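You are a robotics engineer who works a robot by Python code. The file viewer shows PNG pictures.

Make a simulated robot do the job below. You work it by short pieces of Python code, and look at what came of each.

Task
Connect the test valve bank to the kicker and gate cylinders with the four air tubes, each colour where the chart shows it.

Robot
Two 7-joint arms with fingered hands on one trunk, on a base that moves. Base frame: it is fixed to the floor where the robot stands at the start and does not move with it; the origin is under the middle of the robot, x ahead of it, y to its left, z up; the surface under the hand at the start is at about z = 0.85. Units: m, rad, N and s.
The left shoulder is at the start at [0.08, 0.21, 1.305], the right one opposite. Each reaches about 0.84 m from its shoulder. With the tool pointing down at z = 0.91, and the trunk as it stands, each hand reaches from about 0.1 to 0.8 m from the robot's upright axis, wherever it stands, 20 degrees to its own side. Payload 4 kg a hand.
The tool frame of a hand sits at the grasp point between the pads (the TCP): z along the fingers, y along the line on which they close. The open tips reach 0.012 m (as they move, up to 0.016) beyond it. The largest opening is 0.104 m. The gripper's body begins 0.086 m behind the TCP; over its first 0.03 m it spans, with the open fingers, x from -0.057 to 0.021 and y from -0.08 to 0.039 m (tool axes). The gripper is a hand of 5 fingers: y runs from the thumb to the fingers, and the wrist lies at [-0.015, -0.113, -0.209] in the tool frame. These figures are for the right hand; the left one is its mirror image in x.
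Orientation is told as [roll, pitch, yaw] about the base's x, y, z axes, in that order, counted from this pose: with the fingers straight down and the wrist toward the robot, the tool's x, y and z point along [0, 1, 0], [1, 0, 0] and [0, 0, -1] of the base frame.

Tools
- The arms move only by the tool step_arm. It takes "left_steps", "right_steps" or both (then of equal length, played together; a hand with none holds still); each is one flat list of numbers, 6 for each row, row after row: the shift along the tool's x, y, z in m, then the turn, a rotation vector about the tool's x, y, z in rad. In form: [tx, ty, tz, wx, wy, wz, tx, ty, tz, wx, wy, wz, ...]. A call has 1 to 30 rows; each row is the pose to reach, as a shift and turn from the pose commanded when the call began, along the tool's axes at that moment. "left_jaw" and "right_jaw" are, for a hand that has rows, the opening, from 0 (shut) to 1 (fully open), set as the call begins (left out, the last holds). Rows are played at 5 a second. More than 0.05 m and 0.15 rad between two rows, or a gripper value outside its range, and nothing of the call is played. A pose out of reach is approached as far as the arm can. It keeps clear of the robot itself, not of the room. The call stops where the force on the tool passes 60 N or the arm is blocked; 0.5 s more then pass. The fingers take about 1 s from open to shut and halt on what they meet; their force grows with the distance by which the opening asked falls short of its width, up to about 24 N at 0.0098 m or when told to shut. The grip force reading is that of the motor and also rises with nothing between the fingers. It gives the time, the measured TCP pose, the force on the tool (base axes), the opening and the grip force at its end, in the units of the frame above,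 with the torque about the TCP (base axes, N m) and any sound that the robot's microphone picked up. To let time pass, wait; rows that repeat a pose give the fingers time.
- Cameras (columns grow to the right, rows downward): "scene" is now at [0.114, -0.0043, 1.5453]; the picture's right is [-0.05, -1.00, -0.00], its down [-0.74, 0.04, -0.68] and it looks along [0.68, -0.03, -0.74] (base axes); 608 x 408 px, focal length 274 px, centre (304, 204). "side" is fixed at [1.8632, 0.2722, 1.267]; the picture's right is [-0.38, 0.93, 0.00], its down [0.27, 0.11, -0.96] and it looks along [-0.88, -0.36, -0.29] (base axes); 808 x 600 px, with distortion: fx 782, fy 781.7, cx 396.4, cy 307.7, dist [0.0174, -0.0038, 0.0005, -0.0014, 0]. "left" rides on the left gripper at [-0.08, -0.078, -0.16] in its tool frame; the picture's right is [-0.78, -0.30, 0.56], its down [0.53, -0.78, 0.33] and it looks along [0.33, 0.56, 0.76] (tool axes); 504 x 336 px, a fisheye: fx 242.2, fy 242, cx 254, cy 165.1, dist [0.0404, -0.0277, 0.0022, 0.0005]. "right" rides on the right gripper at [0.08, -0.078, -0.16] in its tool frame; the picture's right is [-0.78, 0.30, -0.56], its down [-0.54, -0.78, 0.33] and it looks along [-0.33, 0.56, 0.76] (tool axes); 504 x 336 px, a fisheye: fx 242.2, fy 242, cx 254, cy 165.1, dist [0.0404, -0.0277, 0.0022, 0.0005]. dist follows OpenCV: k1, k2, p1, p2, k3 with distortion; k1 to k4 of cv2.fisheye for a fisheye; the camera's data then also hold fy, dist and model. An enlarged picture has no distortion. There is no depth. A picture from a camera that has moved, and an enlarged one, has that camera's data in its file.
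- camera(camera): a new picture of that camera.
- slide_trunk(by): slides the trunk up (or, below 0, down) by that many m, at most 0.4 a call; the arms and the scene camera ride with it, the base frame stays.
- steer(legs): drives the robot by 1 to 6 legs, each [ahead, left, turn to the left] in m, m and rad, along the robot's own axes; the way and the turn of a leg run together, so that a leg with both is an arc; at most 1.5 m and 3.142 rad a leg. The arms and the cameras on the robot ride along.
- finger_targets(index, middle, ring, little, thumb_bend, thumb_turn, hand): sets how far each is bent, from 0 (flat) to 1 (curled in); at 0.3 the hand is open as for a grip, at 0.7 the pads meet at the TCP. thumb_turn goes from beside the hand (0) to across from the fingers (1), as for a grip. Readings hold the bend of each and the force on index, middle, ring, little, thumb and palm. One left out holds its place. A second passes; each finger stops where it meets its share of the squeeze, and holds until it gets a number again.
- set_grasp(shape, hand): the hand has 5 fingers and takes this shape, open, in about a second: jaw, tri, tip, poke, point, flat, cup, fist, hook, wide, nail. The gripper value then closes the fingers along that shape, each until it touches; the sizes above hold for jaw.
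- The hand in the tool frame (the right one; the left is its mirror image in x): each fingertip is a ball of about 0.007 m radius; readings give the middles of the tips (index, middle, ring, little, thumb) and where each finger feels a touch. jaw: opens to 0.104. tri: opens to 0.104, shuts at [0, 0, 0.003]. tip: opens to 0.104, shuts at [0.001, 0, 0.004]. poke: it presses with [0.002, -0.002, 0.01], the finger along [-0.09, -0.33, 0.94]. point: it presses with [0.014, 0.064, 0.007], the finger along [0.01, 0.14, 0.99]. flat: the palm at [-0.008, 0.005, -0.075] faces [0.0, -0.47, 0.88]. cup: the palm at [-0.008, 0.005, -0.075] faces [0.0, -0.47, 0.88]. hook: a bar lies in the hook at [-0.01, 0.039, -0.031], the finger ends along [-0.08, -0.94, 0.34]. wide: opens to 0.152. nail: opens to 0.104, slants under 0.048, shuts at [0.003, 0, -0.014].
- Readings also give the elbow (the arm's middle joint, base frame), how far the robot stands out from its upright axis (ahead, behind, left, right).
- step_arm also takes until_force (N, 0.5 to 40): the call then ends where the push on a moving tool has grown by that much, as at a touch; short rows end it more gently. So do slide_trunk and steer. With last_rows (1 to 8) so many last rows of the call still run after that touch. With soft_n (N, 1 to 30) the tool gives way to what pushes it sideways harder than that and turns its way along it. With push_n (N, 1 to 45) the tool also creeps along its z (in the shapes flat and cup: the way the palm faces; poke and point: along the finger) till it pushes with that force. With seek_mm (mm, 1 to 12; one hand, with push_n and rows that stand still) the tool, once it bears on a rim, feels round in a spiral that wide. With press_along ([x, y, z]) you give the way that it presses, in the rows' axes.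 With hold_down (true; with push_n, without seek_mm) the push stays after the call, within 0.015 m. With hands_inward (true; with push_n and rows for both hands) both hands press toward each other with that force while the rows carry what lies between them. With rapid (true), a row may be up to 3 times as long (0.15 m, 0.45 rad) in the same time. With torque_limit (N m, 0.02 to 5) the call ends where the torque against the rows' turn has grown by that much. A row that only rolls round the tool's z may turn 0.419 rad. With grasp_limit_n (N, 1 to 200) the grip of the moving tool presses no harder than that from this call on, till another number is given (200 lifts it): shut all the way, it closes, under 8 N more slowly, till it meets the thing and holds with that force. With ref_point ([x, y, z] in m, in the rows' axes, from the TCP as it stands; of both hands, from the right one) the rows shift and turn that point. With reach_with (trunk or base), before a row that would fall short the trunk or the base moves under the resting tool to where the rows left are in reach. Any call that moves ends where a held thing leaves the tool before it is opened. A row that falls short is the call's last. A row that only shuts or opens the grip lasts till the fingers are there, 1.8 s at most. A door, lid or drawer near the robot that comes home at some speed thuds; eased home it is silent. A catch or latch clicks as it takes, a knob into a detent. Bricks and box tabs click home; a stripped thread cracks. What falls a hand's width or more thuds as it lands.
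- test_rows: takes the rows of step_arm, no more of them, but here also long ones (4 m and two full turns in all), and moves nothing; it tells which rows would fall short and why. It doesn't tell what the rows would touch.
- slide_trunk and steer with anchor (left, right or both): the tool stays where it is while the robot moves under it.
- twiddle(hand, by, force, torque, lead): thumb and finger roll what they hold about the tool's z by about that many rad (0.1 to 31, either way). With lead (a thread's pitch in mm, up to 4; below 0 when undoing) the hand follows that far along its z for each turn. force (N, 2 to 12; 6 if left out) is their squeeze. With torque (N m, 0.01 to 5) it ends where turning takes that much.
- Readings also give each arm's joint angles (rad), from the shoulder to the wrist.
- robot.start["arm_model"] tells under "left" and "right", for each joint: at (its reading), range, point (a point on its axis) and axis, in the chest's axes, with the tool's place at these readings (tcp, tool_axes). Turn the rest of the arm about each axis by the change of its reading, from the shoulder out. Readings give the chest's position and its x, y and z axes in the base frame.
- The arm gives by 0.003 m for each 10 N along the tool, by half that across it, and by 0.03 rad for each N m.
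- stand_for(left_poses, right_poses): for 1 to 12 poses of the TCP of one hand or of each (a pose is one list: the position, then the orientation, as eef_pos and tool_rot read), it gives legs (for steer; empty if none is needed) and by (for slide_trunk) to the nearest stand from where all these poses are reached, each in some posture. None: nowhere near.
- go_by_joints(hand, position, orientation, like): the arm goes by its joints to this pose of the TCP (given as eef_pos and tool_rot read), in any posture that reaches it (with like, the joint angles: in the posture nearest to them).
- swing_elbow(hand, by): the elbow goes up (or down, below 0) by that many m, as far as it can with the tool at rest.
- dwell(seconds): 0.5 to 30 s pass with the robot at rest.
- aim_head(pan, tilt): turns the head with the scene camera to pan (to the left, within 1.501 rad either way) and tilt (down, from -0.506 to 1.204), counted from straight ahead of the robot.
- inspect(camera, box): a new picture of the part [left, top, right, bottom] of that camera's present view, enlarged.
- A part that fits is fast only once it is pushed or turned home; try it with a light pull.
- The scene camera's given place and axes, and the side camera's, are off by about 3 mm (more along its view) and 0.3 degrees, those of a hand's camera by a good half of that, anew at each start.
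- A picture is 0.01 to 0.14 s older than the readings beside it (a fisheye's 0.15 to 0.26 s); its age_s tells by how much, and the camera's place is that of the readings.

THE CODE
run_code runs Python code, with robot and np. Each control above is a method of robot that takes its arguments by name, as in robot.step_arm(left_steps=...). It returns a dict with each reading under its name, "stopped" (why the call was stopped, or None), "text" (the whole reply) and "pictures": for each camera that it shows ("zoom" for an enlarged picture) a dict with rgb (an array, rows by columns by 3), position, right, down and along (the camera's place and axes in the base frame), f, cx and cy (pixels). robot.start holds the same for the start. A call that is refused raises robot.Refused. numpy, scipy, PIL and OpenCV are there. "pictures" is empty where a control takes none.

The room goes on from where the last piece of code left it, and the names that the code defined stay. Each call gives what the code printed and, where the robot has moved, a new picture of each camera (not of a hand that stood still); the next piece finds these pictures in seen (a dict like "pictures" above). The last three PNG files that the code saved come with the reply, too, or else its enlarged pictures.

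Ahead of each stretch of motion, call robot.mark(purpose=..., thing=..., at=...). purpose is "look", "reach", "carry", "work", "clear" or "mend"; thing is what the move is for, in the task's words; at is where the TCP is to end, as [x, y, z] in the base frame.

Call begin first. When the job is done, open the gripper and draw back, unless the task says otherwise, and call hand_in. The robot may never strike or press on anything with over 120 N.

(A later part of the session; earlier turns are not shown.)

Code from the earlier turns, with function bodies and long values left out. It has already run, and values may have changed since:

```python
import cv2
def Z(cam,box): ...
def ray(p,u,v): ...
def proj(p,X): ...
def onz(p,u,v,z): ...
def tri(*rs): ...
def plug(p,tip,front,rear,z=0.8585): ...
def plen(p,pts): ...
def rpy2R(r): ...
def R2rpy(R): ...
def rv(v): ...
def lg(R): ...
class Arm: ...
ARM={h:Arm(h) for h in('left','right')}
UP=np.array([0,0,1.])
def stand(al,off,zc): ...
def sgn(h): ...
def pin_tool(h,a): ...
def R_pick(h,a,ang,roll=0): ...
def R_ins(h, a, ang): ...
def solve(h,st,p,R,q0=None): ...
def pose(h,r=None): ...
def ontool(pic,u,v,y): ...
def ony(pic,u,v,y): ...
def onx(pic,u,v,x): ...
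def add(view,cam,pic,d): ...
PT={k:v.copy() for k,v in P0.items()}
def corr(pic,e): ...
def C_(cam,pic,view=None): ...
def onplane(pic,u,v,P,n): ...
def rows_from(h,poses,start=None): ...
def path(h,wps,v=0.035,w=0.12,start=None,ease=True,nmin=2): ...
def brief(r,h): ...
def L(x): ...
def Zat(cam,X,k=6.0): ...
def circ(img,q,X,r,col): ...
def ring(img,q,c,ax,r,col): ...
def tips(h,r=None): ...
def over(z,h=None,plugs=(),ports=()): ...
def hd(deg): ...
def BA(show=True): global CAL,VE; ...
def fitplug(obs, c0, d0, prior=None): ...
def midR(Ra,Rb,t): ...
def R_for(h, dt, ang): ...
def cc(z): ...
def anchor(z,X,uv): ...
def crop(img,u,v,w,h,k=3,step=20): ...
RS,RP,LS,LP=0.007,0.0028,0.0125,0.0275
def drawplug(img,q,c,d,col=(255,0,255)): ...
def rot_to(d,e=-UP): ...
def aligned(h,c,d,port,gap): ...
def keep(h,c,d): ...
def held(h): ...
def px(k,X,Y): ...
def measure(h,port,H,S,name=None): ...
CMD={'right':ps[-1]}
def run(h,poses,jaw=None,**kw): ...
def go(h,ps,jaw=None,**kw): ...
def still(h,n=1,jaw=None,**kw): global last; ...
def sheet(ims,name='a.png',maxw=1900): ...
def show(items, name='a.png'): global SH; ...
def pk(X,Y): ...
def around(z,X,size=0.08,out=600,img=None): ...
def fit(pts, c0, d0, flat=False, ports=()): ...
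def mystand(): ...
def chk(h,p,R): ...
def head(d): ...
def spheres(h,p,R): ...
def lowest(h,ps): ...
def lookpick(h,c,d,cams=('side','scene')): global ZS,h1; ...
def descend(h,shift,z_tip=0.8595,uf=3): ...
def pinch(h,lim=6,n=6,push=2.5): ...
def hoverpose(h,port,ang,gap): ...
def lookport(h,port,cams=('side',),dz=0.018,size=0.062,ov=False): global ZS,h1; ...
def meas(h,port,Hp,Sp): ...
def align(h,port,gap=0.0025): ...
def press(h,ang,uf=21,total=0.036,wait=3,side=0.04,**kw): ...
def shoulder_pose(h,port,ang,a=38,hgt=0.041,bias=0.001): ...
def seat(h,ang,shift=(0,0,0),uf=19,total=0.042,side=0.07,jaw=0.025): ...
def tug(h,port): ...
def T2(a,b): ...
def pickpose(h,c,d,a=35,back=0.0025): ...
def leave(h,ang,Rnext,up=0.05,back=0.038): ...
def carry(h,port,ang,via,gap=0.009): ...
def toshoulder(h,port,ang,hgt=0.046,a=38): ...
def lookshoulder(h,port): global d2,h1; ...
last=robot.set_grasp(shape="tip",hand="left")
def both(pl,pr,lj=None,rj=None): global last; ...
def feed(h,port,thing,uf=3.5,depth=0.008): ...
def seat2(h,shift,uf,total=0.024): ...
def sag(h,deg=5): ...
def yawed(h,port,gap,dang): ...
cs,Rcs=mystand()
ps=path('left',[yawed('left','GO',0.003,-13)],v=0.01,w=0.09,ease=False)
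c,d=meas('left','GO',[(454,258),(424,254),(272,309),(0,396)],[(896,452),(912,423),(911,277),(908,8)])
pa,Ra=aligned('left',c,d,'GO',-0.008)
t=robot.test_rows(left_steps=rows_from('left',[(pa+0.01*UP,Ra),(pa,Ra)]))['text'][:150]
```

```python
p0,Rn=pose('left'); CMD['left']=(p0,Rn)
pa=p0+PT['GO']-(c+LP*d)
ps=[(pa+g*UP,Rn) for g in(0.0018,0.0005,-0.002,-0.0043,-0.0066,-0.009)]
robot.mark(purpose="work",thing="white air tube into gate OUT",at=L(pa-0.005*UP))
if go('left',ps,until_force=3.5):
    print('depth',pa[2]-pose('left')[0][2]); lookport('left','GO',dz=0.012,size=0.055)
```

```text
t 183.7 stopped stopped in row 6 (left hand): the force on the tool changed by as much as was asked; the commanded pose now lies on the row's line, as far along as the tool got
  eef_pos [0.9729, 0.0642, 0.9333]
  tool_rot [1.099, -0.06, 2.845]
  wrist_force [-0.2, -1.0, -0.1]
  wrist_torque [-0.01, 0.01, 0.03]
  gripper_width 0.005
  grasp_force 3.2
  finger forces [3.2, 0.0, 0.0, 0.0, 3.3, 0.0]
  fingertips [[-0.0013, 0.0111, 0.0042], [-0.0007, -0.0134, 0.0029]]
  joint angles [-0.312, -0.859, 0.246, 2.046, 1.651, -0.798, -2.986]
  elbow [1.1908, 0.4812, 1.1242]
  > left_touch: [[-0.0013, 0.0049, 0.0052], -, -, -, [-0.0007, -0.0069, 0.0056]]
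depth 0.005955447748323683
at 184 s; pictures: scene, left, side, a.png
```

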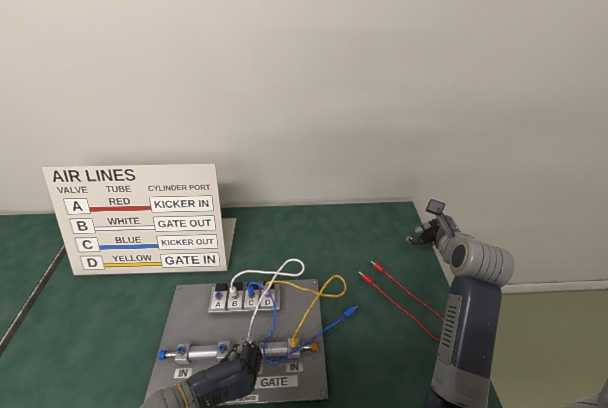

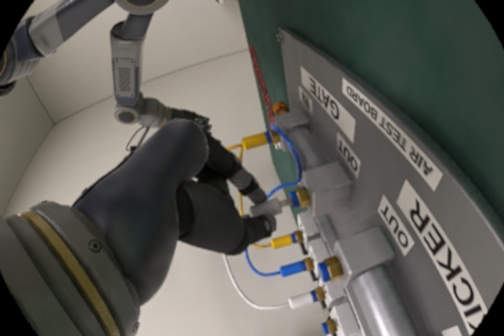

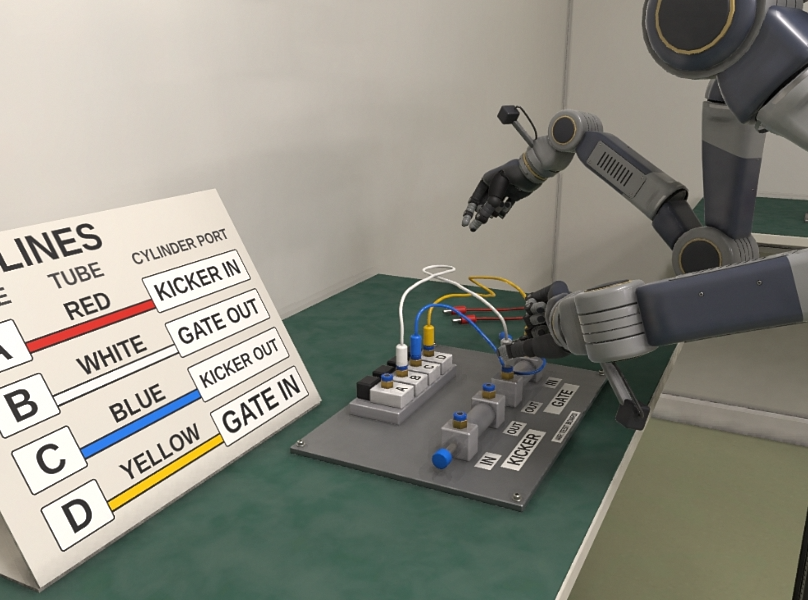

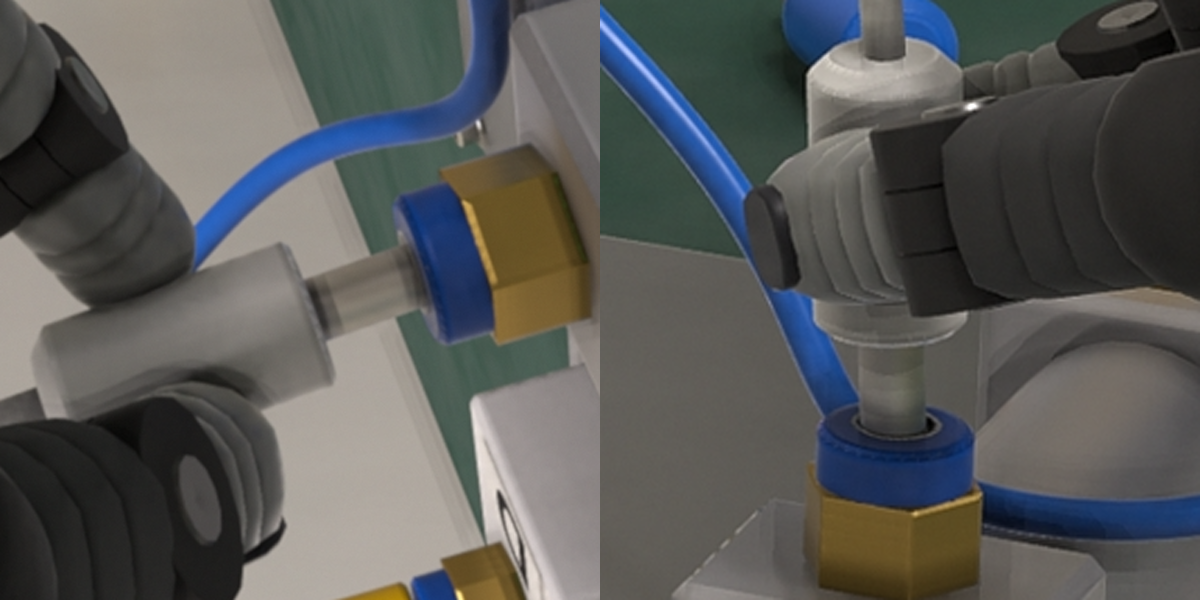

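```python
def toshoulder(h,port,ang,hgt=0.045,a=38,fwd=0.002):
    pm,Rm=pose(h); CMD[h]=(pm,Rm)
    pt,Rt=shoulder_pose(h,port,ang,a=a,hgt=hgt); b=hd(ang); pt=pt-fwd*b
    ps=[(pm+0.0003*b,Rm)]
    for t in(0.25,0.55,0.85):
        q=pm*(1-t*t)+pt*t*t; q[2]=pm[2]*(1-t)+pt[2]*t; ps.append((q+0.001*b,midR(Rm,Rt,t)))
    ps.append((pt,Rt))
    return go(h,ps,jaw=0.18,grasp_limit_n=200)
if toshoulder('left','GO',73,hgt=0.0445): lookshoulder('left','GO')
```

```text
t 186.1 stopped None
  eef_pos [0.9723, 0.0592, 0.9536]
  tool_rot [0.91, -0.006, 2.843]
  wrist_force [0.4, 0.4, 0.0]
  wrist_torque [-0.01, 0.01, 0.01]
  gripper_width 0.016
  grasp_force 0.1
  finger forces [0.0, 0.1, 0.0, 0.0, 0.0, 0.0]
  fingertips [[-0.0013, 0.0174, 0.006], [0.0002, -0.0175, 0.0036]]
  joint angles [-0.445, -0.808, 0.321, 2.225, 1.222, -0.834, -2.382]
  elbow [1.2133, 0.4616, 1.1115]
mid-port [ 0.0001 -0.0034  0.0442]
at 186 s; pictures: scene, left, side, a.png
```

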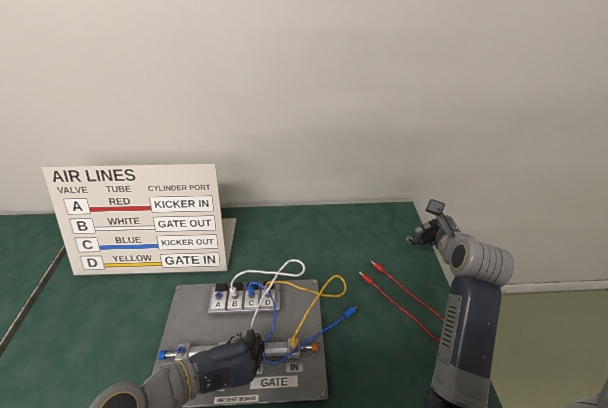

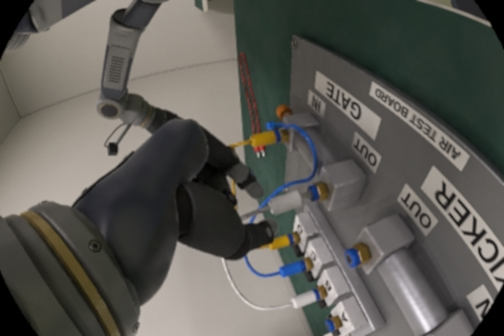

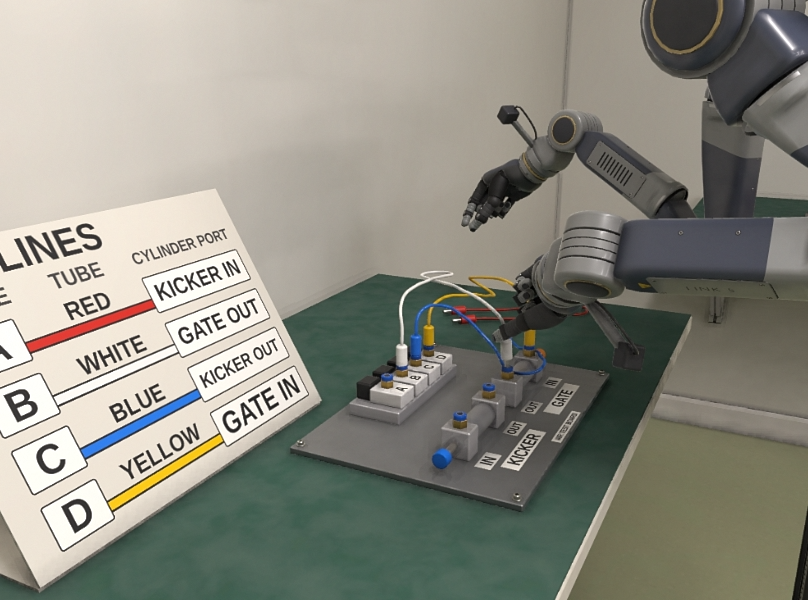

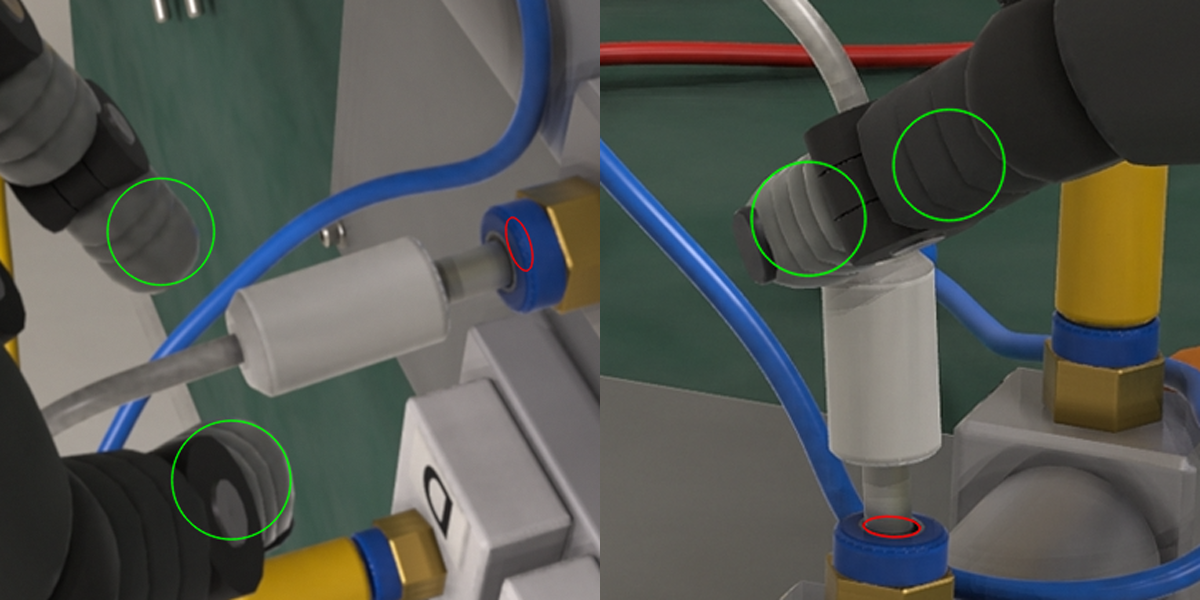

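```python
robot.mark(purpose="work",thing="white air tube into gate OUT",at=L(PT['GO']+0.03*UP))
r=seat('left',73,shift=0.0013*hd(-17),total=0.039,side=0.04,jaw=0.02)
T=tips('left'); print(T[0]-PT['GO'],T[1]-PT['GO'])
if r.get('heard')=='snap':
    robot.mark(purpose="work",thing="light pull on the white air tube",at=L(PT['GO']+0.022*UP))
    tug('left','GO')
lookport('left','GO',dz=0.015,size=0.065)
X=np.array([0.725,-0.005,0.857]); s2=Zat('scene',X+[0.05,0.01,0],k=4.5); d2=Zat('side',X+[0.05,0,0.04],k=5)
sheet([s2,d2],'b.png')
```

```text
t 188.9 stopped stopped in row 12 (left hand): the force on the tool changed by as much as was asked; the commanded pose now lies on the row's line, as far along as the tool got
  eef_pos [0.9709, 0.0604, 0.9385]
  tool_rot [0.916, -0.007, 2.835]
  wrist_force [-1.0, 3.3, 6.0]
  wrist_torque [-0.01, 0.01, 0.03]
  gripper_width 0.0056
  grasp_force 5.2
  finger forces [5.6, 0.0, 0.1, 0.0, 1.6, 0.0]
  fingertips [[-0.0013, 0.0068, 0.0036], [0.0012, -0.0093, 0.0021]]
  joint angles [-0.445, -0.81, 0.304, 2.173, 1.264, -0.805, -2.457]
  elbow [1.2147, 0.4655, 1.1102]
  > left_touch: [[-0.0038, 0.0043, 0.006], -, -, -, [-0.0032, -0.0043, 0.006]]
SOUND heard snap
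went 0.0151
[-0.0075  0.0012  0.0293] [ 0.0078 -0.004   0.0321]
t 190.0 stopped None
  eef_pos [0.9738, 0.0599, 0.923]
  tool_rot [0.906, 0.003, 2.845]
  wrist_force [0.3, 0.4, 0.0]
  wrist_torque [0.04, -0.04, -0.01]
  gripper_width 0.0178
  grasp_force 0.0
  finger forces [0.0, 0.1, 0.1, 0.0, 0.1, 0.0]
  fingertips [[-0.0006, 0.0172, 0.0041], [-0.0006, -0.0177, 0.0033]]
  joint angles [-0.445, -0.799, 0.29, 2.129, 1.264, -0.782, -2.478]
  elbow [1.2134, 0.4605, 1.1105]
t 192.4 stopped None
  eef_pos [0.9724, 0.0611, 0.9248]
  tool_rot [0.902, 0.001, 2.843]
  wrist_force [-3.4, 1.5, -4.8]
  wrist_torque [0.01, 0.05, -0.04]
  gripper_width 0.0084
  grasp_force 9.9
  finger forces [10.0, 0.0, 0.0, 0.0, 7.3, 0.0]
  fingertips [[-0.0024, 0.0121, 0.005], [-0.0013, -0.0116, 0.0027]]
  joint angles [-0.445, -0.799, 0.295, 2.138, 1.258, -0.791, -2.466]
  elbow [1.2134, 0.4605, 1.1105]
  > left_touch: [[-0.0022, 0.0082, 0.0033], -, -, -, [-0.0016, -0.0057, 0.0028]]
at 192 s; pictures: scene, left, side, a.png, b.png
```

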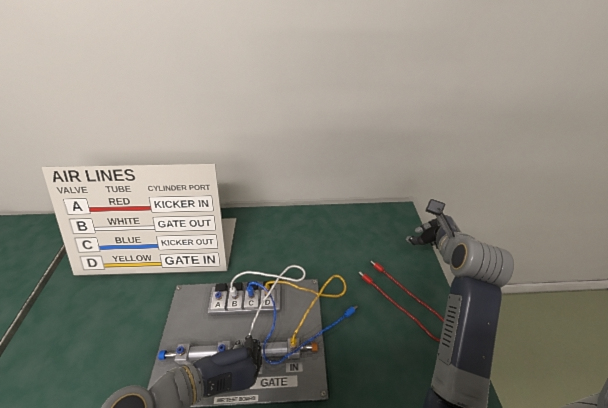

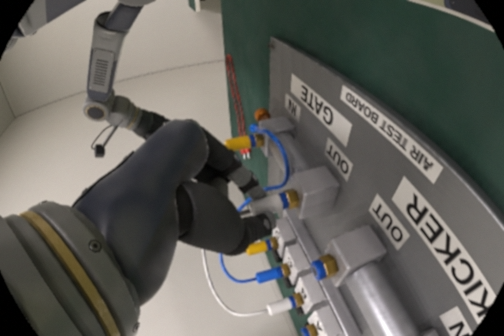

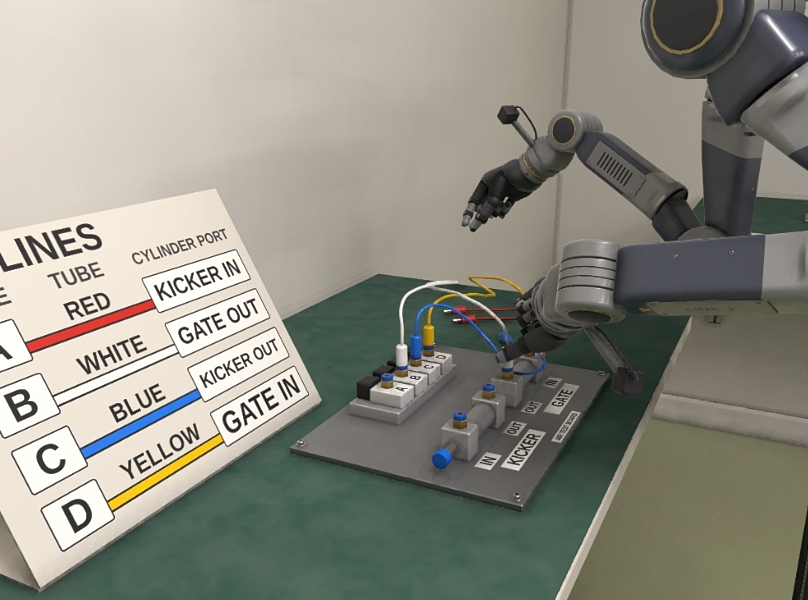

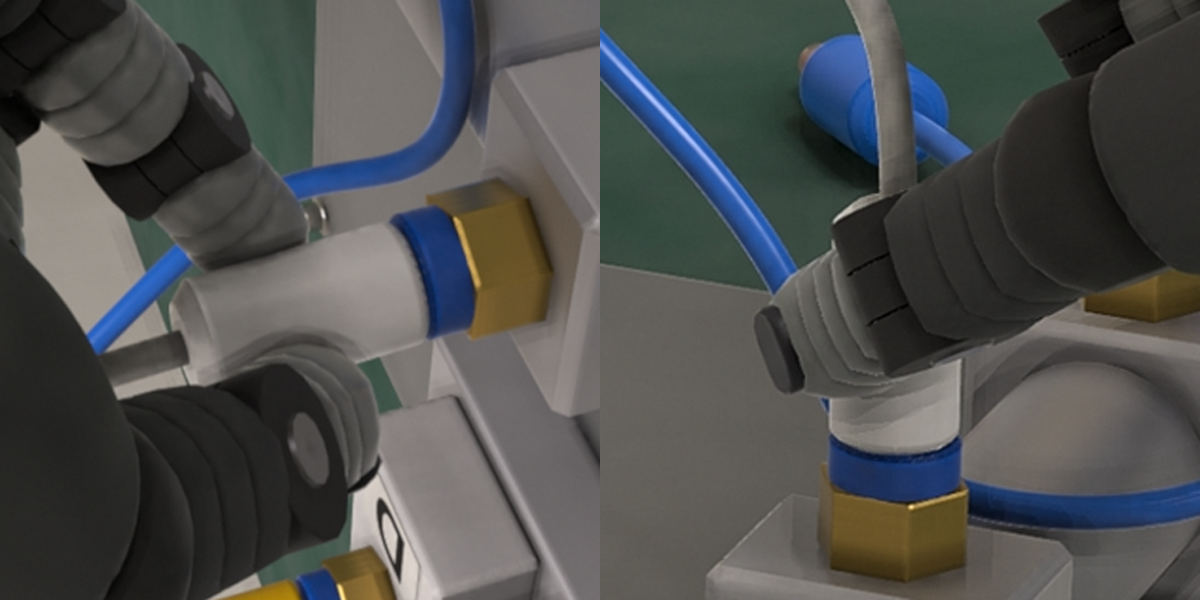

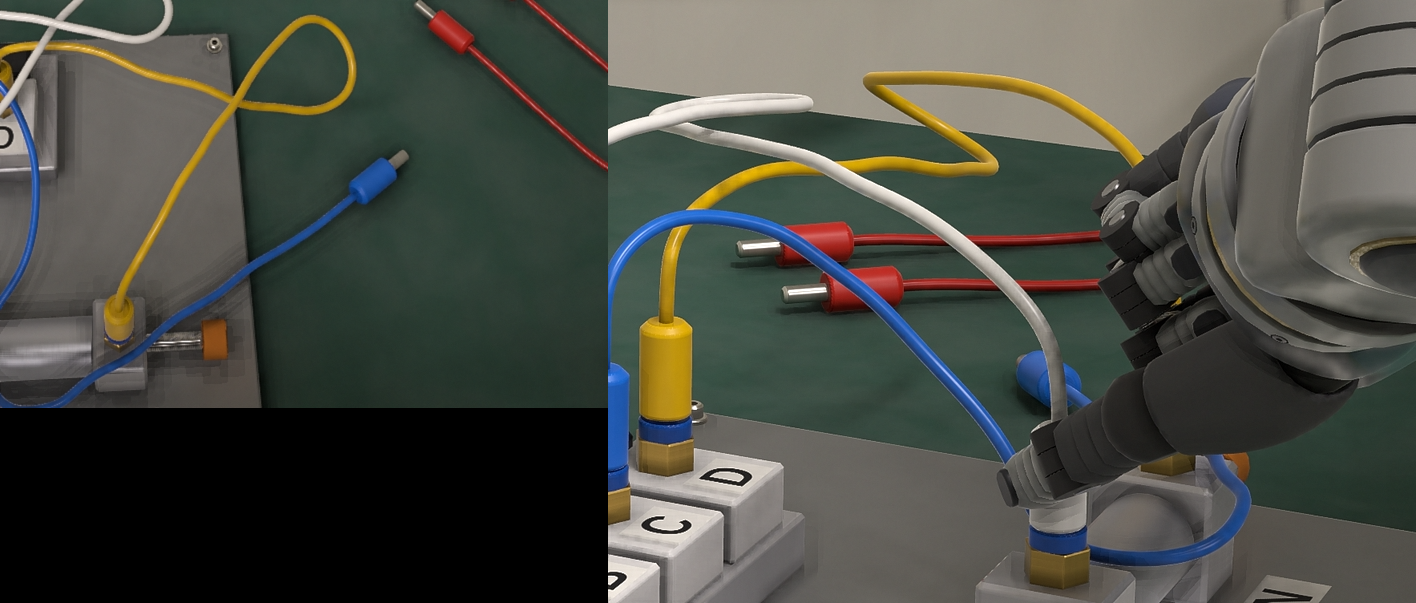

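```python
s2=Zat('scene',X); show([around(s2,X,0.07)])
cb,db=onz(cc(s2),*proj(cc(s2),X),0.857),None
def maskfit(z,X,col,size=0.05):
    q=cc(z); u,v=proj(q,X); w=int(size*q['f']/((X-q['position'])@q['along'])/2)
    im=z['rgb'].astype(int); R_,G_,B_=im[...,0],im[...,1],im[...,2]
    m={'blue':(B_>R_+45)&(B_>G_+25),'red':(R_>G_+45)&(R_>B_+45)}[col].astype(np.uint8)
    box=np.zeros_like(m); box[max(0,int(v-w)):int(v+w),max(0,int(u-w)):int(u+w)]=1; m*=box
    k=int(0.008*q['f']/((X-q['position'])@q['along']))|1
    m=cv2.morphologyEx(m,cv2.MORPH_CLOSE,np.ones((5,5),np.uint8))
    m=cv2.morphologyEx(m,cv2.MORPH_OPEN,cv2.getStructuringElement(cv2.MORPH_ELLIPSE,(k,k)))
    n,lab,st,cen=cv2.connectedComponentsWithStats(m); i=1+np.argmin(np.linalg.norm(cen[1:]-[u,v],axis=1))
    return onz(q,*cen[i],0.8572)
cb=maskfit(s2,X,'blue',0.07); print(cb)
db=hd(219)
pp,Rp=pickpose('left',cb,db,a=39,back=0.001); Rc=CMD['left'][1]; chk('left',pp,Rp)
p1=leave('left',73,Rp,up=0.06,back=0.04)
for ang in(60,72,85,100,115):
    Ri=R_ins('left',np.radians(30),np.radians(ang)); ph=PT['KO']+0.04*UP
    chain=[p1[3],p1[-1],(np.array([0.86,0.10,1.02]),midR(Rc,Rp,0.5)),(np.array([0.74,0.04,0.97]),midR(Rc,Rp,0.95)),(pp,Rp),(pp+0.06*UP,Rp),(np.array([0.80,0.08,1.0]),midR(Rp,Ri,0.3)),(np.array([0.95,0.085,1.02]),midR(Rp,Ri,0.7)),(ph+0.02*UP,Ri),(ph-0.016*UP,Ri)]
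    print(ang,robot.test_rows(left_steps=rows_from('left',chain,CMD['left']))['text'][:260].replace('\n',' '))
```

```text
[ 0.7359 -0.0022  0.8572]
 q [ 0.94 -0.64 -1.5   1.35  1.65  0.82 -1.01] err 0.0 margin 0.52 elbow [0.98 0.4  1.06] wrist [0.78 0.18 1.02]
60 left hand would fall short: row 3, 4, 9, 10 (row 3: joint 2 at its end (1 is at the shoulder); short by 0.004 m and 0.035 rad; another posture of the arm reaches the last pose; with reach_with the robot looks for a place from which the rows are in reach) left 
72 left hand would fall short: row 3, 4, 9, 10 (row 3: joint 2 at its end (1 is at the shoulder); short by 0.004 m and 0.035 rad; another posture of the arm reaches the last pose; with reach_with the robot looks for a place from which the rows are in reach) left 
85 left hand would fall short: row 3, 4, 9 (row 3: joint 2 at its end (1 is at the shoulder); short by 0.004 m and 0.035 rad; another posture of the arm reaches the last pose; with reach_with the robot looks for a place from which the rows are in reach) left fing
100 left hand would fall short: row 3, 4 (row 3: joint 2 at its end (1 is at the shoulder); short by 0.004 m and 0.035 rad; another posture of the arm reaches the last pose; with reach_with the robot looks for a place from which the rows are in reach) left fingert
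115 left hand would fall short: row 3, 4 (row 3: joint 2 at its end (1 is at the shoulder); short by 0.004 m and 0.035 rad; another posture of the arm reaches the last pose; with reach_with the robot looks for a place from which the rows are in reach) left fingert
at 192 s; pictures: scene, side, a.png
```

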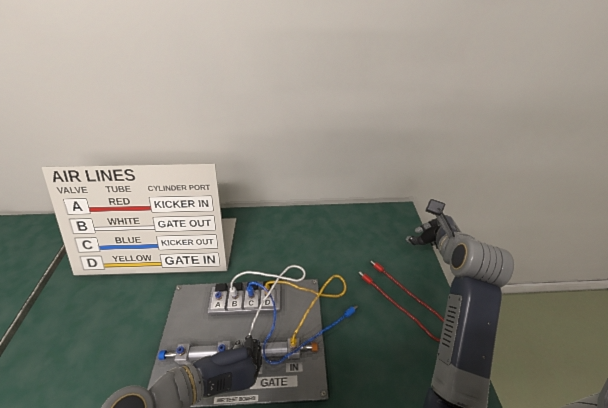

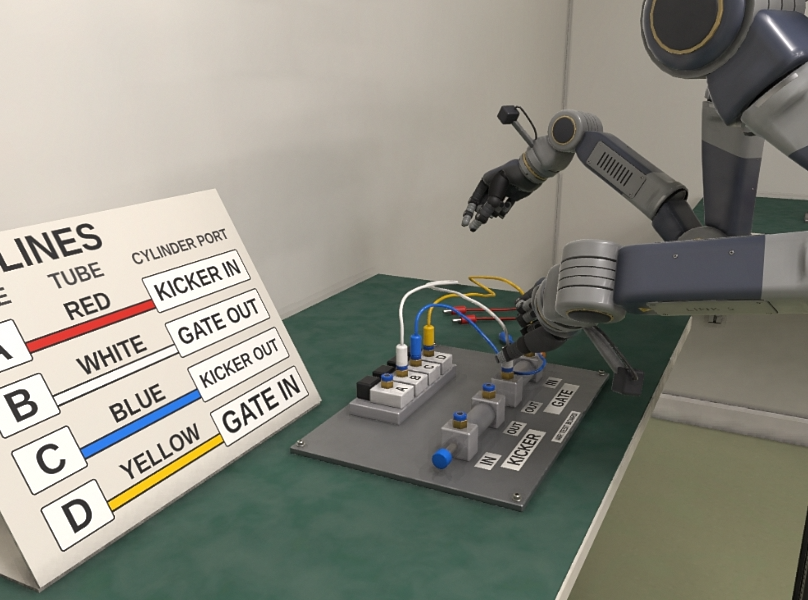

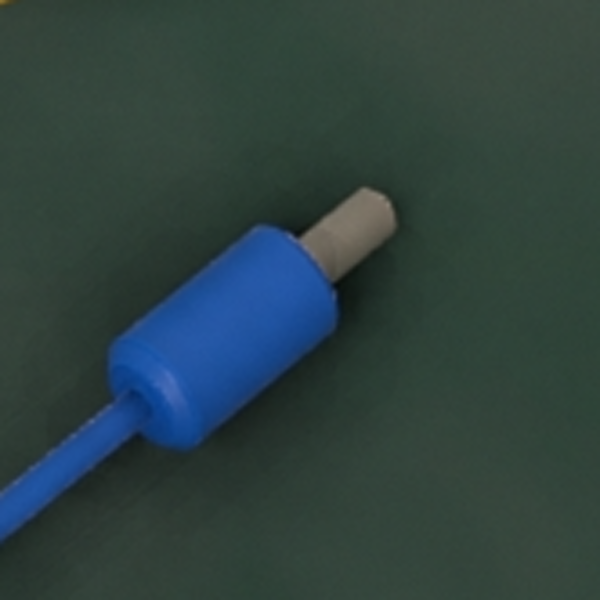

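```python
cb,db=fit([(LP,381,205),(0,223,337),(-LS,138,408)],cb,db,flat=True)
pp,Rp=pickpose('left',cb,db,a=38,back=0.001)
p1=leave('left',73,Rp,up=0.065,back=0.032)
def dec(ps,k): return ps[k-1::k]+([ps[-1]] if len(ps)%k else [])
for via in ([([0.90,0.045,1.03],0.45),([0.76,0.03,1.0],0.9),([0.728,0.028,0.925],1)],[([0.90,0.02,1.03],0.35),([0.76,0.015,1.0],0.8),([0.728,0.025,0.925],1)]):
    p2=path('left',[(np.array(p),midR(Rc,Rp,t)) for p,t in via]+[(pp+0.022*UP,Rp)],start=p1[-1],w=0.135)
    for ang in(92,100,110):
        Ri=R_ins('left',np.radians(30),np.radians(ang)); ph=PT['KO']+0.04*UP
        p3=path('left',[(pp+0.03*UP,Rp),(np.array([0.755,0.03,0.98]),midR(Rp,Ri,0.15)),(np.array([0.87,0.045,1.035]),midR(Rp,Ri,0.5)),(np.array([1.02,0.05,1.015]),midR(Rp,Ri,0.9)),(ph,Ri)],start=(pp,Rp),w=0.135)
        chain=dec(p1,3)+dec(p2,3)+[(pp,Rp)]+dec(p3,2)+[(ph-0.016*UP,Ri)]
        print(len(p2),len(p3),len(chain),ang,robot.test_rows(left_steps=rows_from('left',chain,CMD['left']))['text'][:130].replace('\n',' '))
```

```text
c [ 0.7362 -0.002   0.8572] d [-0.8667 -0.4986 -0.0104] heading -150.1 pitch -0.6 res mm [ 0.6 -0.6 -0.7  0.6  0.1 -0.1]
22 22 24 92 left hand would fall short: row 6 (row 6: the arm would meet the robot's body; short by 0.012 m and 0.122 rad; another posture of 
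22 21 24 100 left hand would fall short: row 6 (row 6: the arm would meet the robot's body; short by 0.012 m and 0.122 rad; another posture of 
22 21 24 110 left hand would fall short: row 6 (row 6: the arm would meet the robot's body; short by 0.012 m and 0.122 rad; another posture of 
21 22 23 92 left hand would fall short: row 7, 21 (row 7: the arm would meet the robot's body; short by 0.049 m and 0.384 rad; another posture
21 21 23 100 left hand would fall short: row 7 (row 7: the arm would meet the robot's body; short by 0.049 m and 0.384 rad; another posture of 
21 21 23 110 left hand would fall short: row 7 (row 7: the arm would meet the robot's body; short by 0.049 m and 0.384 rad; another posture of
at 192 s; pictures: scene, side
```

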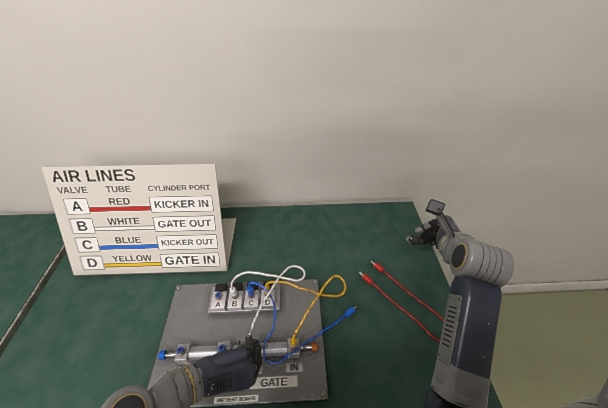

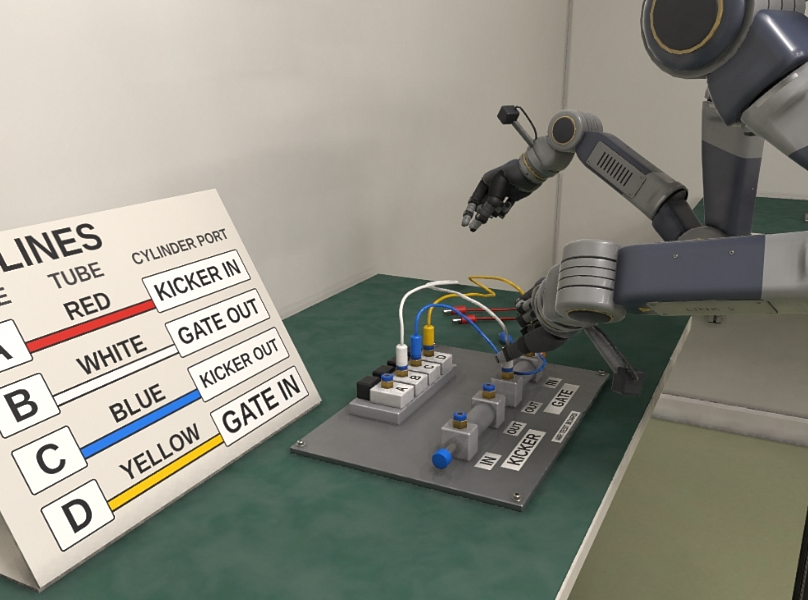

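```python
robot.mark(purpose="clear",thing="white air tube",at=L(p1[-1][0]))
if go('left',p1,jaw=0.24):
    robot.mark(purpose="reach",thing="blue air tube, second end",at=L(pp))
    last=robot.steer(legs=[[-0.10,0.0,0.0]],anchor="both"); brief(last,'left'); print(last['right_eef_pos'],last['robot x, y, heading'])
    CMD['left']=pose('left'); CMD['right']=pose('right'); Rc=CMD['left'][1]
    p2=path('left',[(np.array(p),midR(Rc,Rp,t)) for p,t in [([0.88,0.085,1.02],0.45),([0.76,0.055,0.985],0.88),([0.728,0.025,0.915],1)]]+[(pp+0.022*UP,Rp)],w=0.135)
    for ang in(70,80,92,105):
        Ri=R_ins('left',np.radians(30),np.radians(ang)); ph=PT['KO']+0.04*UP
        p3=path('left',[(pp+0.03*UP,Rp),(np.array([0.755,0.04,0.97]),midR(Rp,Ri,0.15)),(np.array([0.87,0.085,1.025]),midR(Rp,Ri,0.5)),(np.array([1.02,0.07,1.01]),midR(Rp,Ri,0.9)),(ph,Ri)],start=(pp,Rp),w=0.135)
        chain=dec(p2,2)+[(pp,Rp)]+dec(p3,2)+[(ph-0.016*UP,Ri)]
        print(len(p2),len(p3),len(chain),ang,robot.test_rows(left_steps=rows_from('left',chain,CMD['left']))['text'][:130].replace('\n',' '))
```

```text
t 194.4 stopped None
  eef_pos [0.9819, 0.0908, 0.9927]
  tool_rot [0.821, -0.174, 3.027]
  wrist_force [0.4, 0.2, 0.6]
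  wrist_torque [0.02, -0.01, 0.01]
  gripper_width 0.0256
  grasp_force 0.1
  finger forces [0.0, 0.0, 0.1, 0.0, 0.0, 0.1]
  fingertips [[0.0001, 0.0196, 0.0037], [0.0, -0.0195, 0.0037]]
  joint angles [-0.323, -1.025, 0.279, 2.374, 1.375, -0.764, -2.314]
  elbow [1.2032, 0.5054, 1.1675]
t 197.1 stopped None
  eef_pos [0.982, 0.09, 0.9929]
  tool_rot [0.82, -0.172, 3.027]
  wrist_force [0.8, -0.8, 0.3]
  wrist_torque [0.01, 0.0, 0.02]
  gripper_width 0.0256
  grasp_force 0.1
  finger forces [0.0, 0.0, 0.1, 0.0, 0.1, 0.1]
  fingertips [[0.0001, 0.0196, 0.0037], [0.0, -0.0195, 0.0037]]
  joint angles [-0.466, -0.518, 0.482, 2.22, 1.122, -1.007, -1.937]
  elbow [1.1878, 0.5044, 1.0544]
[0.5613, -0.1173, 0.9986] [0.9054, 0.4586, -1.659]
21 23 25 70 every row is in reach left fingertips at the last pose, as now bent (base frame): [[1.017, 0.058, 0.928], [1.053, 0.087, 0.961], [
21 22 24 80 every row is in reach left fingertips at the last pose, as now bent (base frame): [[1.016, 0.054, 0.928], [1.047, 0.089, 0.961], [
21 22 24 92 every row is in reach left fingertips at the last pose, as now bent (base frame): [[1.017, 0.05, 0.928], [1.039, 0.091, 0.961], [1
21 21 24 105 every row is in reach left fingertips at the last pose, as now bent (base frame): [[1.018, 0.046, 0.928], [1.031, 0.091, 0.961], [
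at 197 s; pictures: scene, left, side
```

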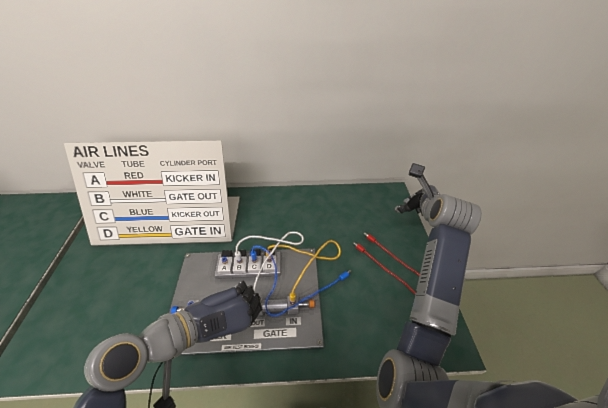

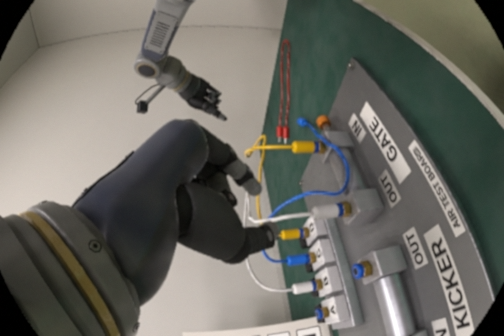

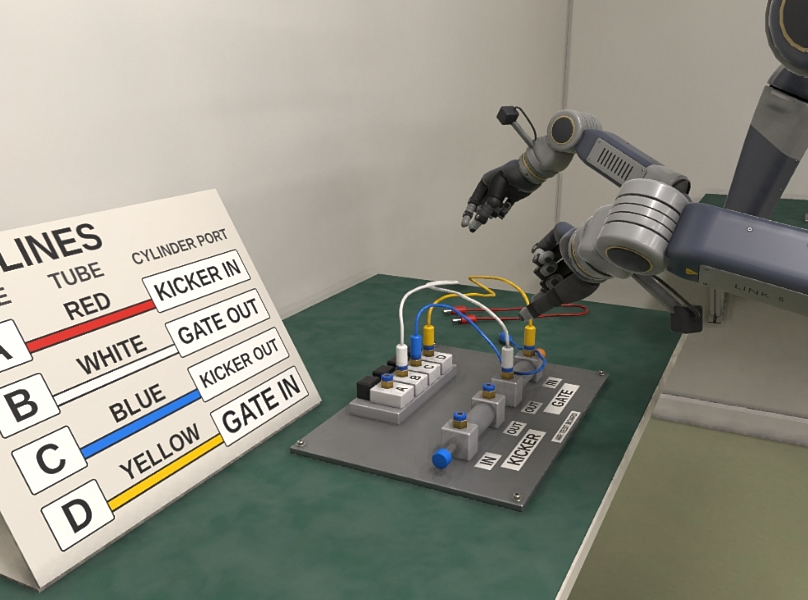

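```python
print(last['right_elbow']); lowest('left',p2)
robot.mark(purpose="reach",thing="blue air tube, second end",at=L(pp))
if go('left',p2): lookpick('left',cb,db,cams=('right','scene'))
```

```text
[0.7138, 0.2917, 1.0249]
lowest {'cam': [1.084, 0.266, 1.007], 'litpip': [0.808, 0.013, 0.881], 'ringpip': [0.795, -0.001, 0.882], 'side': [0.815, 0.043, 0.911], 'thumb': [0.751, 0.052, 0.919], 'wr': [0.795, 0.1, 0.944], 'wrist': [0.805, 0.167, 0.99]}
t 203.5 stopped None
  eef_pos [0.7389, 0.0009, 0.8848]
  tool_rot [-0.663, 0.0, -1.056]
  wrist_force [-0.5, 0.2, -0.1]
  wrist_torque [0.02, 0.02, -0.01]
  gripper_width 0.0255
  grasp_force 0.1
  finger forces [0.0, 0.0, 0.0, 0.0, 0.0, 0.1]
  fingertips [[0.0001, 0.0196, 0.0037], [0.0, -0.0195, 0.0037]]
  joint angles [-0.246, 0.389, -0.962, 1.339, -0.517, -1.199, 2.169]
  elbow [1.0931, 0.2574, 1.0222]
[array([ 0.7466, -0.0172,  0.8818]), array([0.7273, 0.0168, 0.8819])]
at 203 s; pictures: scene, left, side, a.png
```

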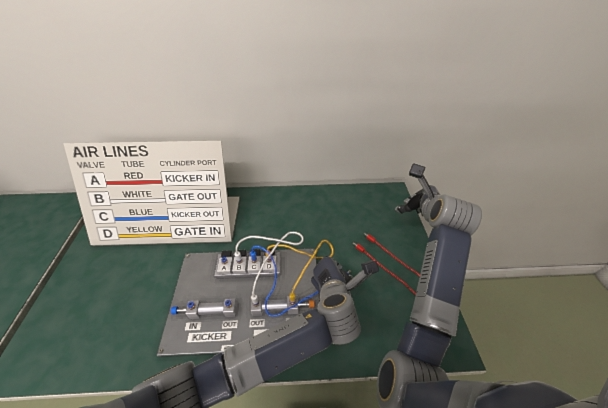

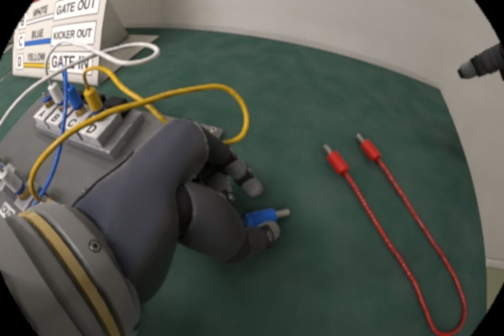

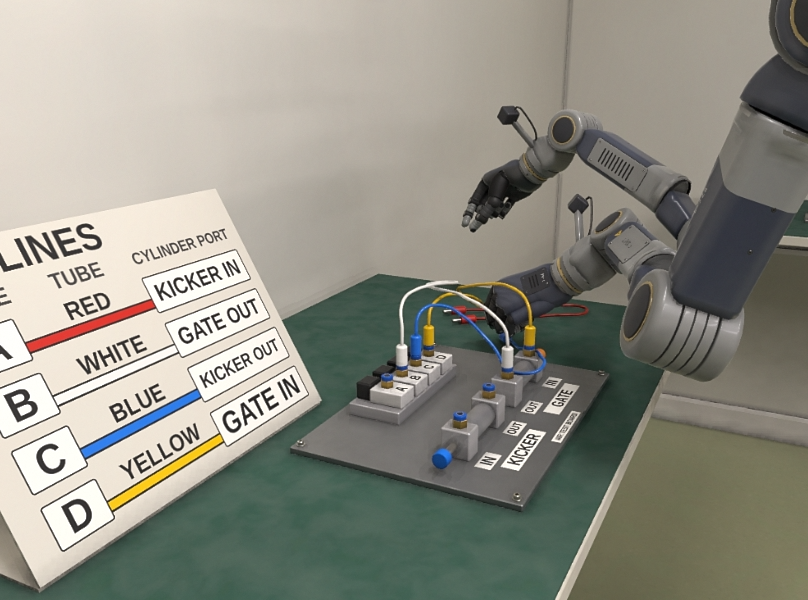

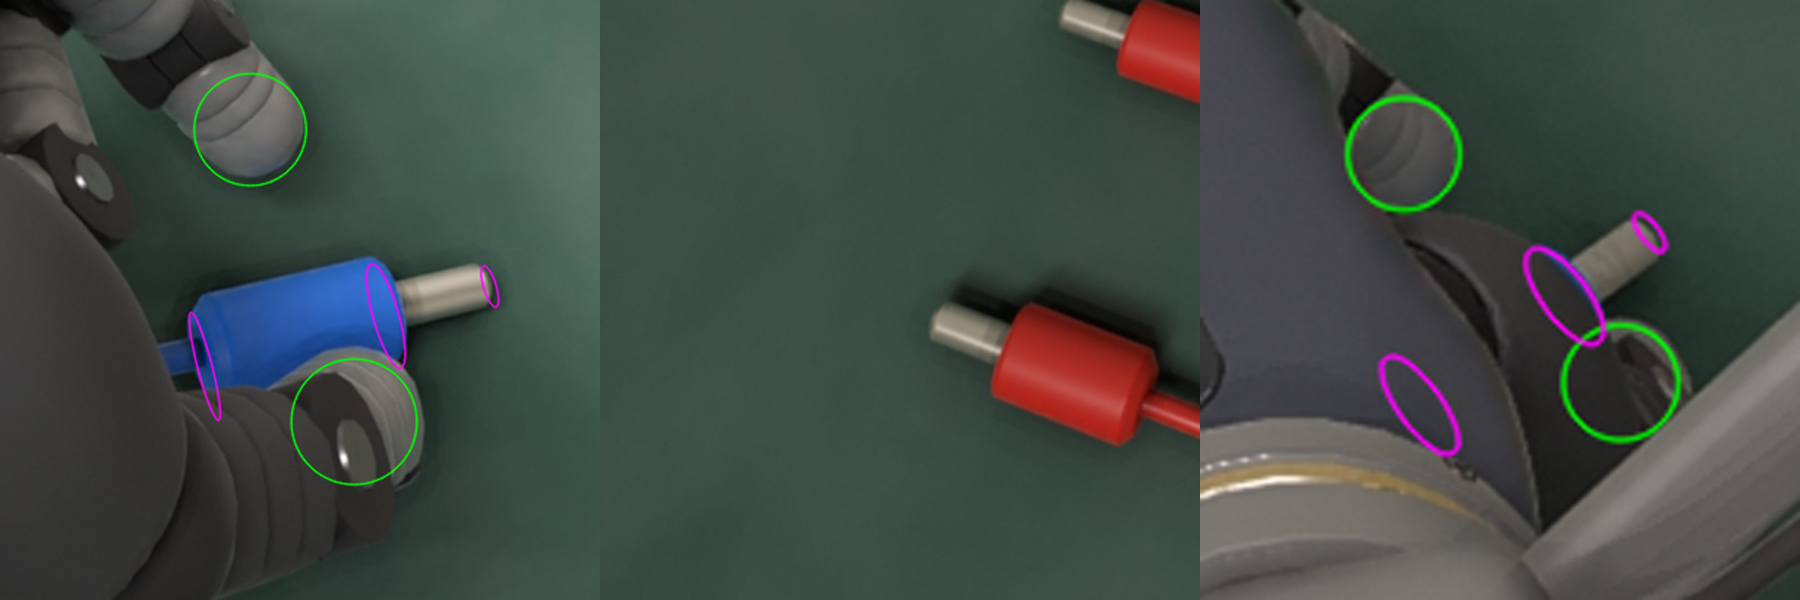

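```python
descend('left',0.001*hd(300))
pinch('left',lim=5,n=4)
lookpick('left',cb,db,cams=('scene',))
```

```text
t 206.0 stopped stopped in row 10 (left hand): the force on the tool changed by as much as was asked; the commanded pose now lies on the row's line, as far along as the tool got
  eef_pos [0.7396, -0.0004, 0.8611]
  tool_rot [-0.663, 0.0, -1.056]
  wrist_force [0.3, 0.3, 0.9]
  wrist_torque [0.02, -0.02, -0.01]
  gripper_width 0.0252
  grasp_force 0.0
  finger forces [0.0, 0.0, 0.1, 0.1, 1.6, 0.0]
  fingertips [[0.0001, 0.0196, 0.0037], [0.0, -0.0195, 0.0037]]
  joint angles [-0.251, 0.375, -0.962, 1.272, -0.546, -1.14, 2.215]
  elbow [1.0948, 0.2626, 1.0187]
  > left_touch: [-, -, -, -, [0.0051, -0.0219, 0.0112]]
t 207.6 stopped None
  eef_pos [0.7393, -0.0004, 0.861]
  tool_rot [-0.666, 0.0, -1.055]
  wrist_force [-0.9, 0.2, 2.2]
  wrist_torque [-0.01, 0.05, -0.01]
  gripper_width 0.007
  grasp_force 3.4
  finger forces [4.6, 0.0, 0.0, 0.0, 6.2, 0.0]
  fingertips [[-0.0008, 0.0116, 0.0036], [-0.001, -0.0141, 0.0029]]
  joint angles [-0.251, 0.375, -0.962, 1.272, -0.546, -1.14, 2.217]
  elbow [1.0935, 0.2626, 1.0216]
  > left_touch: [[0.0007, 0.0059, 0.0052], -, -, -, [0.001, -0.0102, 0.0075]]
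[array([ 0.7425, -0.0119,  0.8587]), array([0.7301, 0.0106, 0.8593])]
[array([ 0.7425, -0.0119,  0.8587]), array([0.7301, 0.0106, 0.8593])]
at 208 s; pictures: scene, left, side, a.png
```

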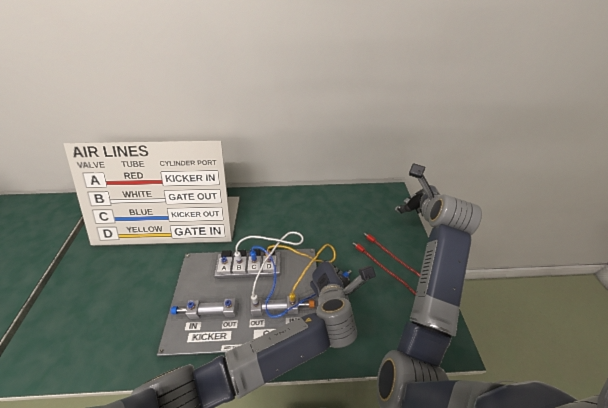

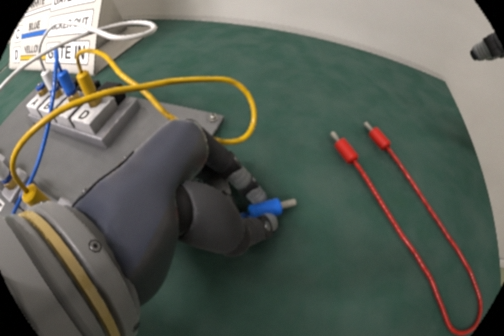

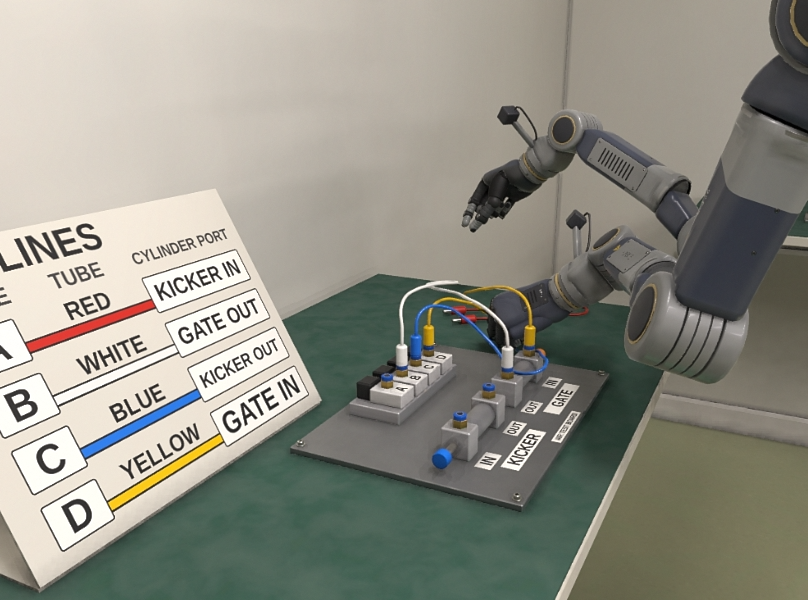

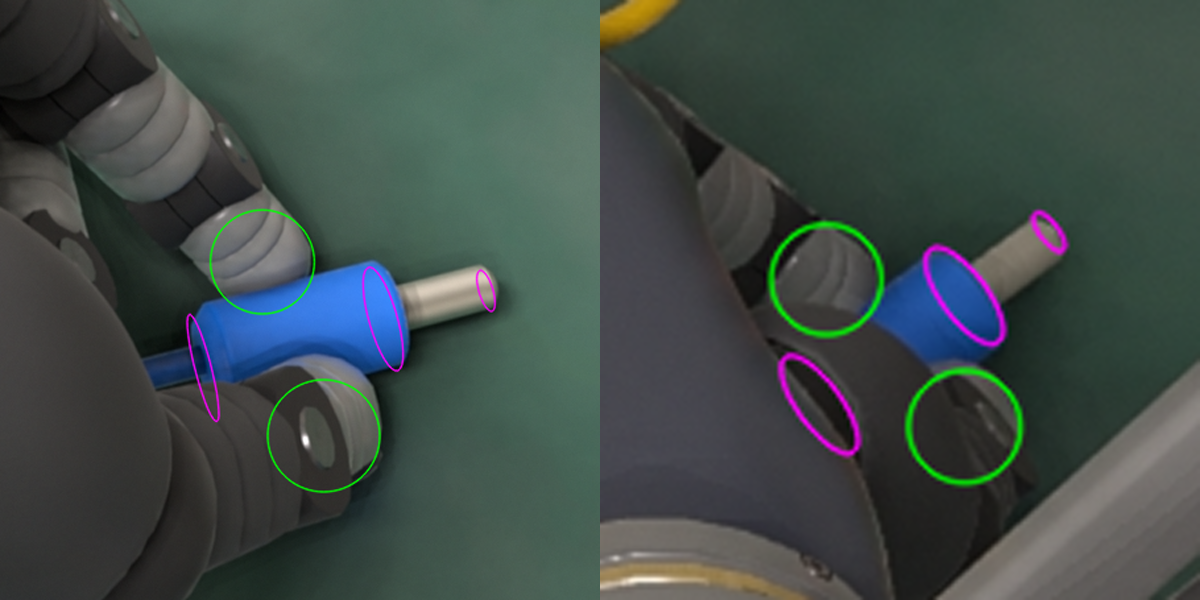

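```python
c,d=fit([(LP,492,289),(0,300,329),(-LS,202,358),(LP,1050,234)],cb,db,flat=True); keep('left',c,d); sag('left',6)
ps=carry('left','KO',78,[([0.732,0.045,0.935],0.08),([0.79,0.075,1.005],0.3),([0.90,0.06,1.035],0.6),([1.02,0.04,1.015],0.92)])
robot.mark(purpose="carry",thing="blue air tube, second end",at=L(ps[-1][0]))
if go('left',ps,jaw=0,grasp_limit_n=3.5): lookport('left','KO')
```

```text
c [ 0.7361 -0.0032  0.8572] d [-0.8881 -0.4597 -0.006 ] heading -152.6 pitch -0.3 res mm [-0.2  0.1 -0.6  0.7  0.2 -0.4  0.4 -0.6]
in tool (array([-0.0009,  0.0009,  0.0056]), array([-0.782 , -0.0382,  0.6221])) 38.5
expected a 32.5
25
lowest {'cam': [1.162, 0.226, 0.934], 'litpip': [0.822, 0.063, 0.997], 'ringpip': [1.015, 0.074, 0.986], 'side': [1.053, 0.11, 1.008], 'thumb': [1.091, 0.105, 0.955], 'wr': [1.123, 0.152, 0.99], 'wrist': [1.189, 0.198, 1.017]}
t 213.1 stopped None
  eef_pos [1.0398, 0.0586, 0.9462]
  tool_rot [1.005, -0.043, 2.941]
  wrist_force [-0.2, -0.2, -0.3]
  wrist_torque [0.02, -0.02, 0.0]
  gripper_width 0.0075
  grasp_force 3.8
  finger forces [3.9, 0.0, 0.0, 0.0, 3.9, 0.0]
  fingertips [[-0.0008, 0.0093, 0.0046], [0.0002, -0.0136, 0.0031]]
  joint angles [-0.55, -0.536, 0.689, 1.976, 1.415, -0.983, -2.478]
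  elbow [1.2004, 0.5052, 1.0552]
  > left_touch: [[-0.0004, 0.0047, 0.0046], -, -, -, [0.0015, -0.0078, 0.0039]]
at 213 s; pictures: scene, left, side, a.png
```

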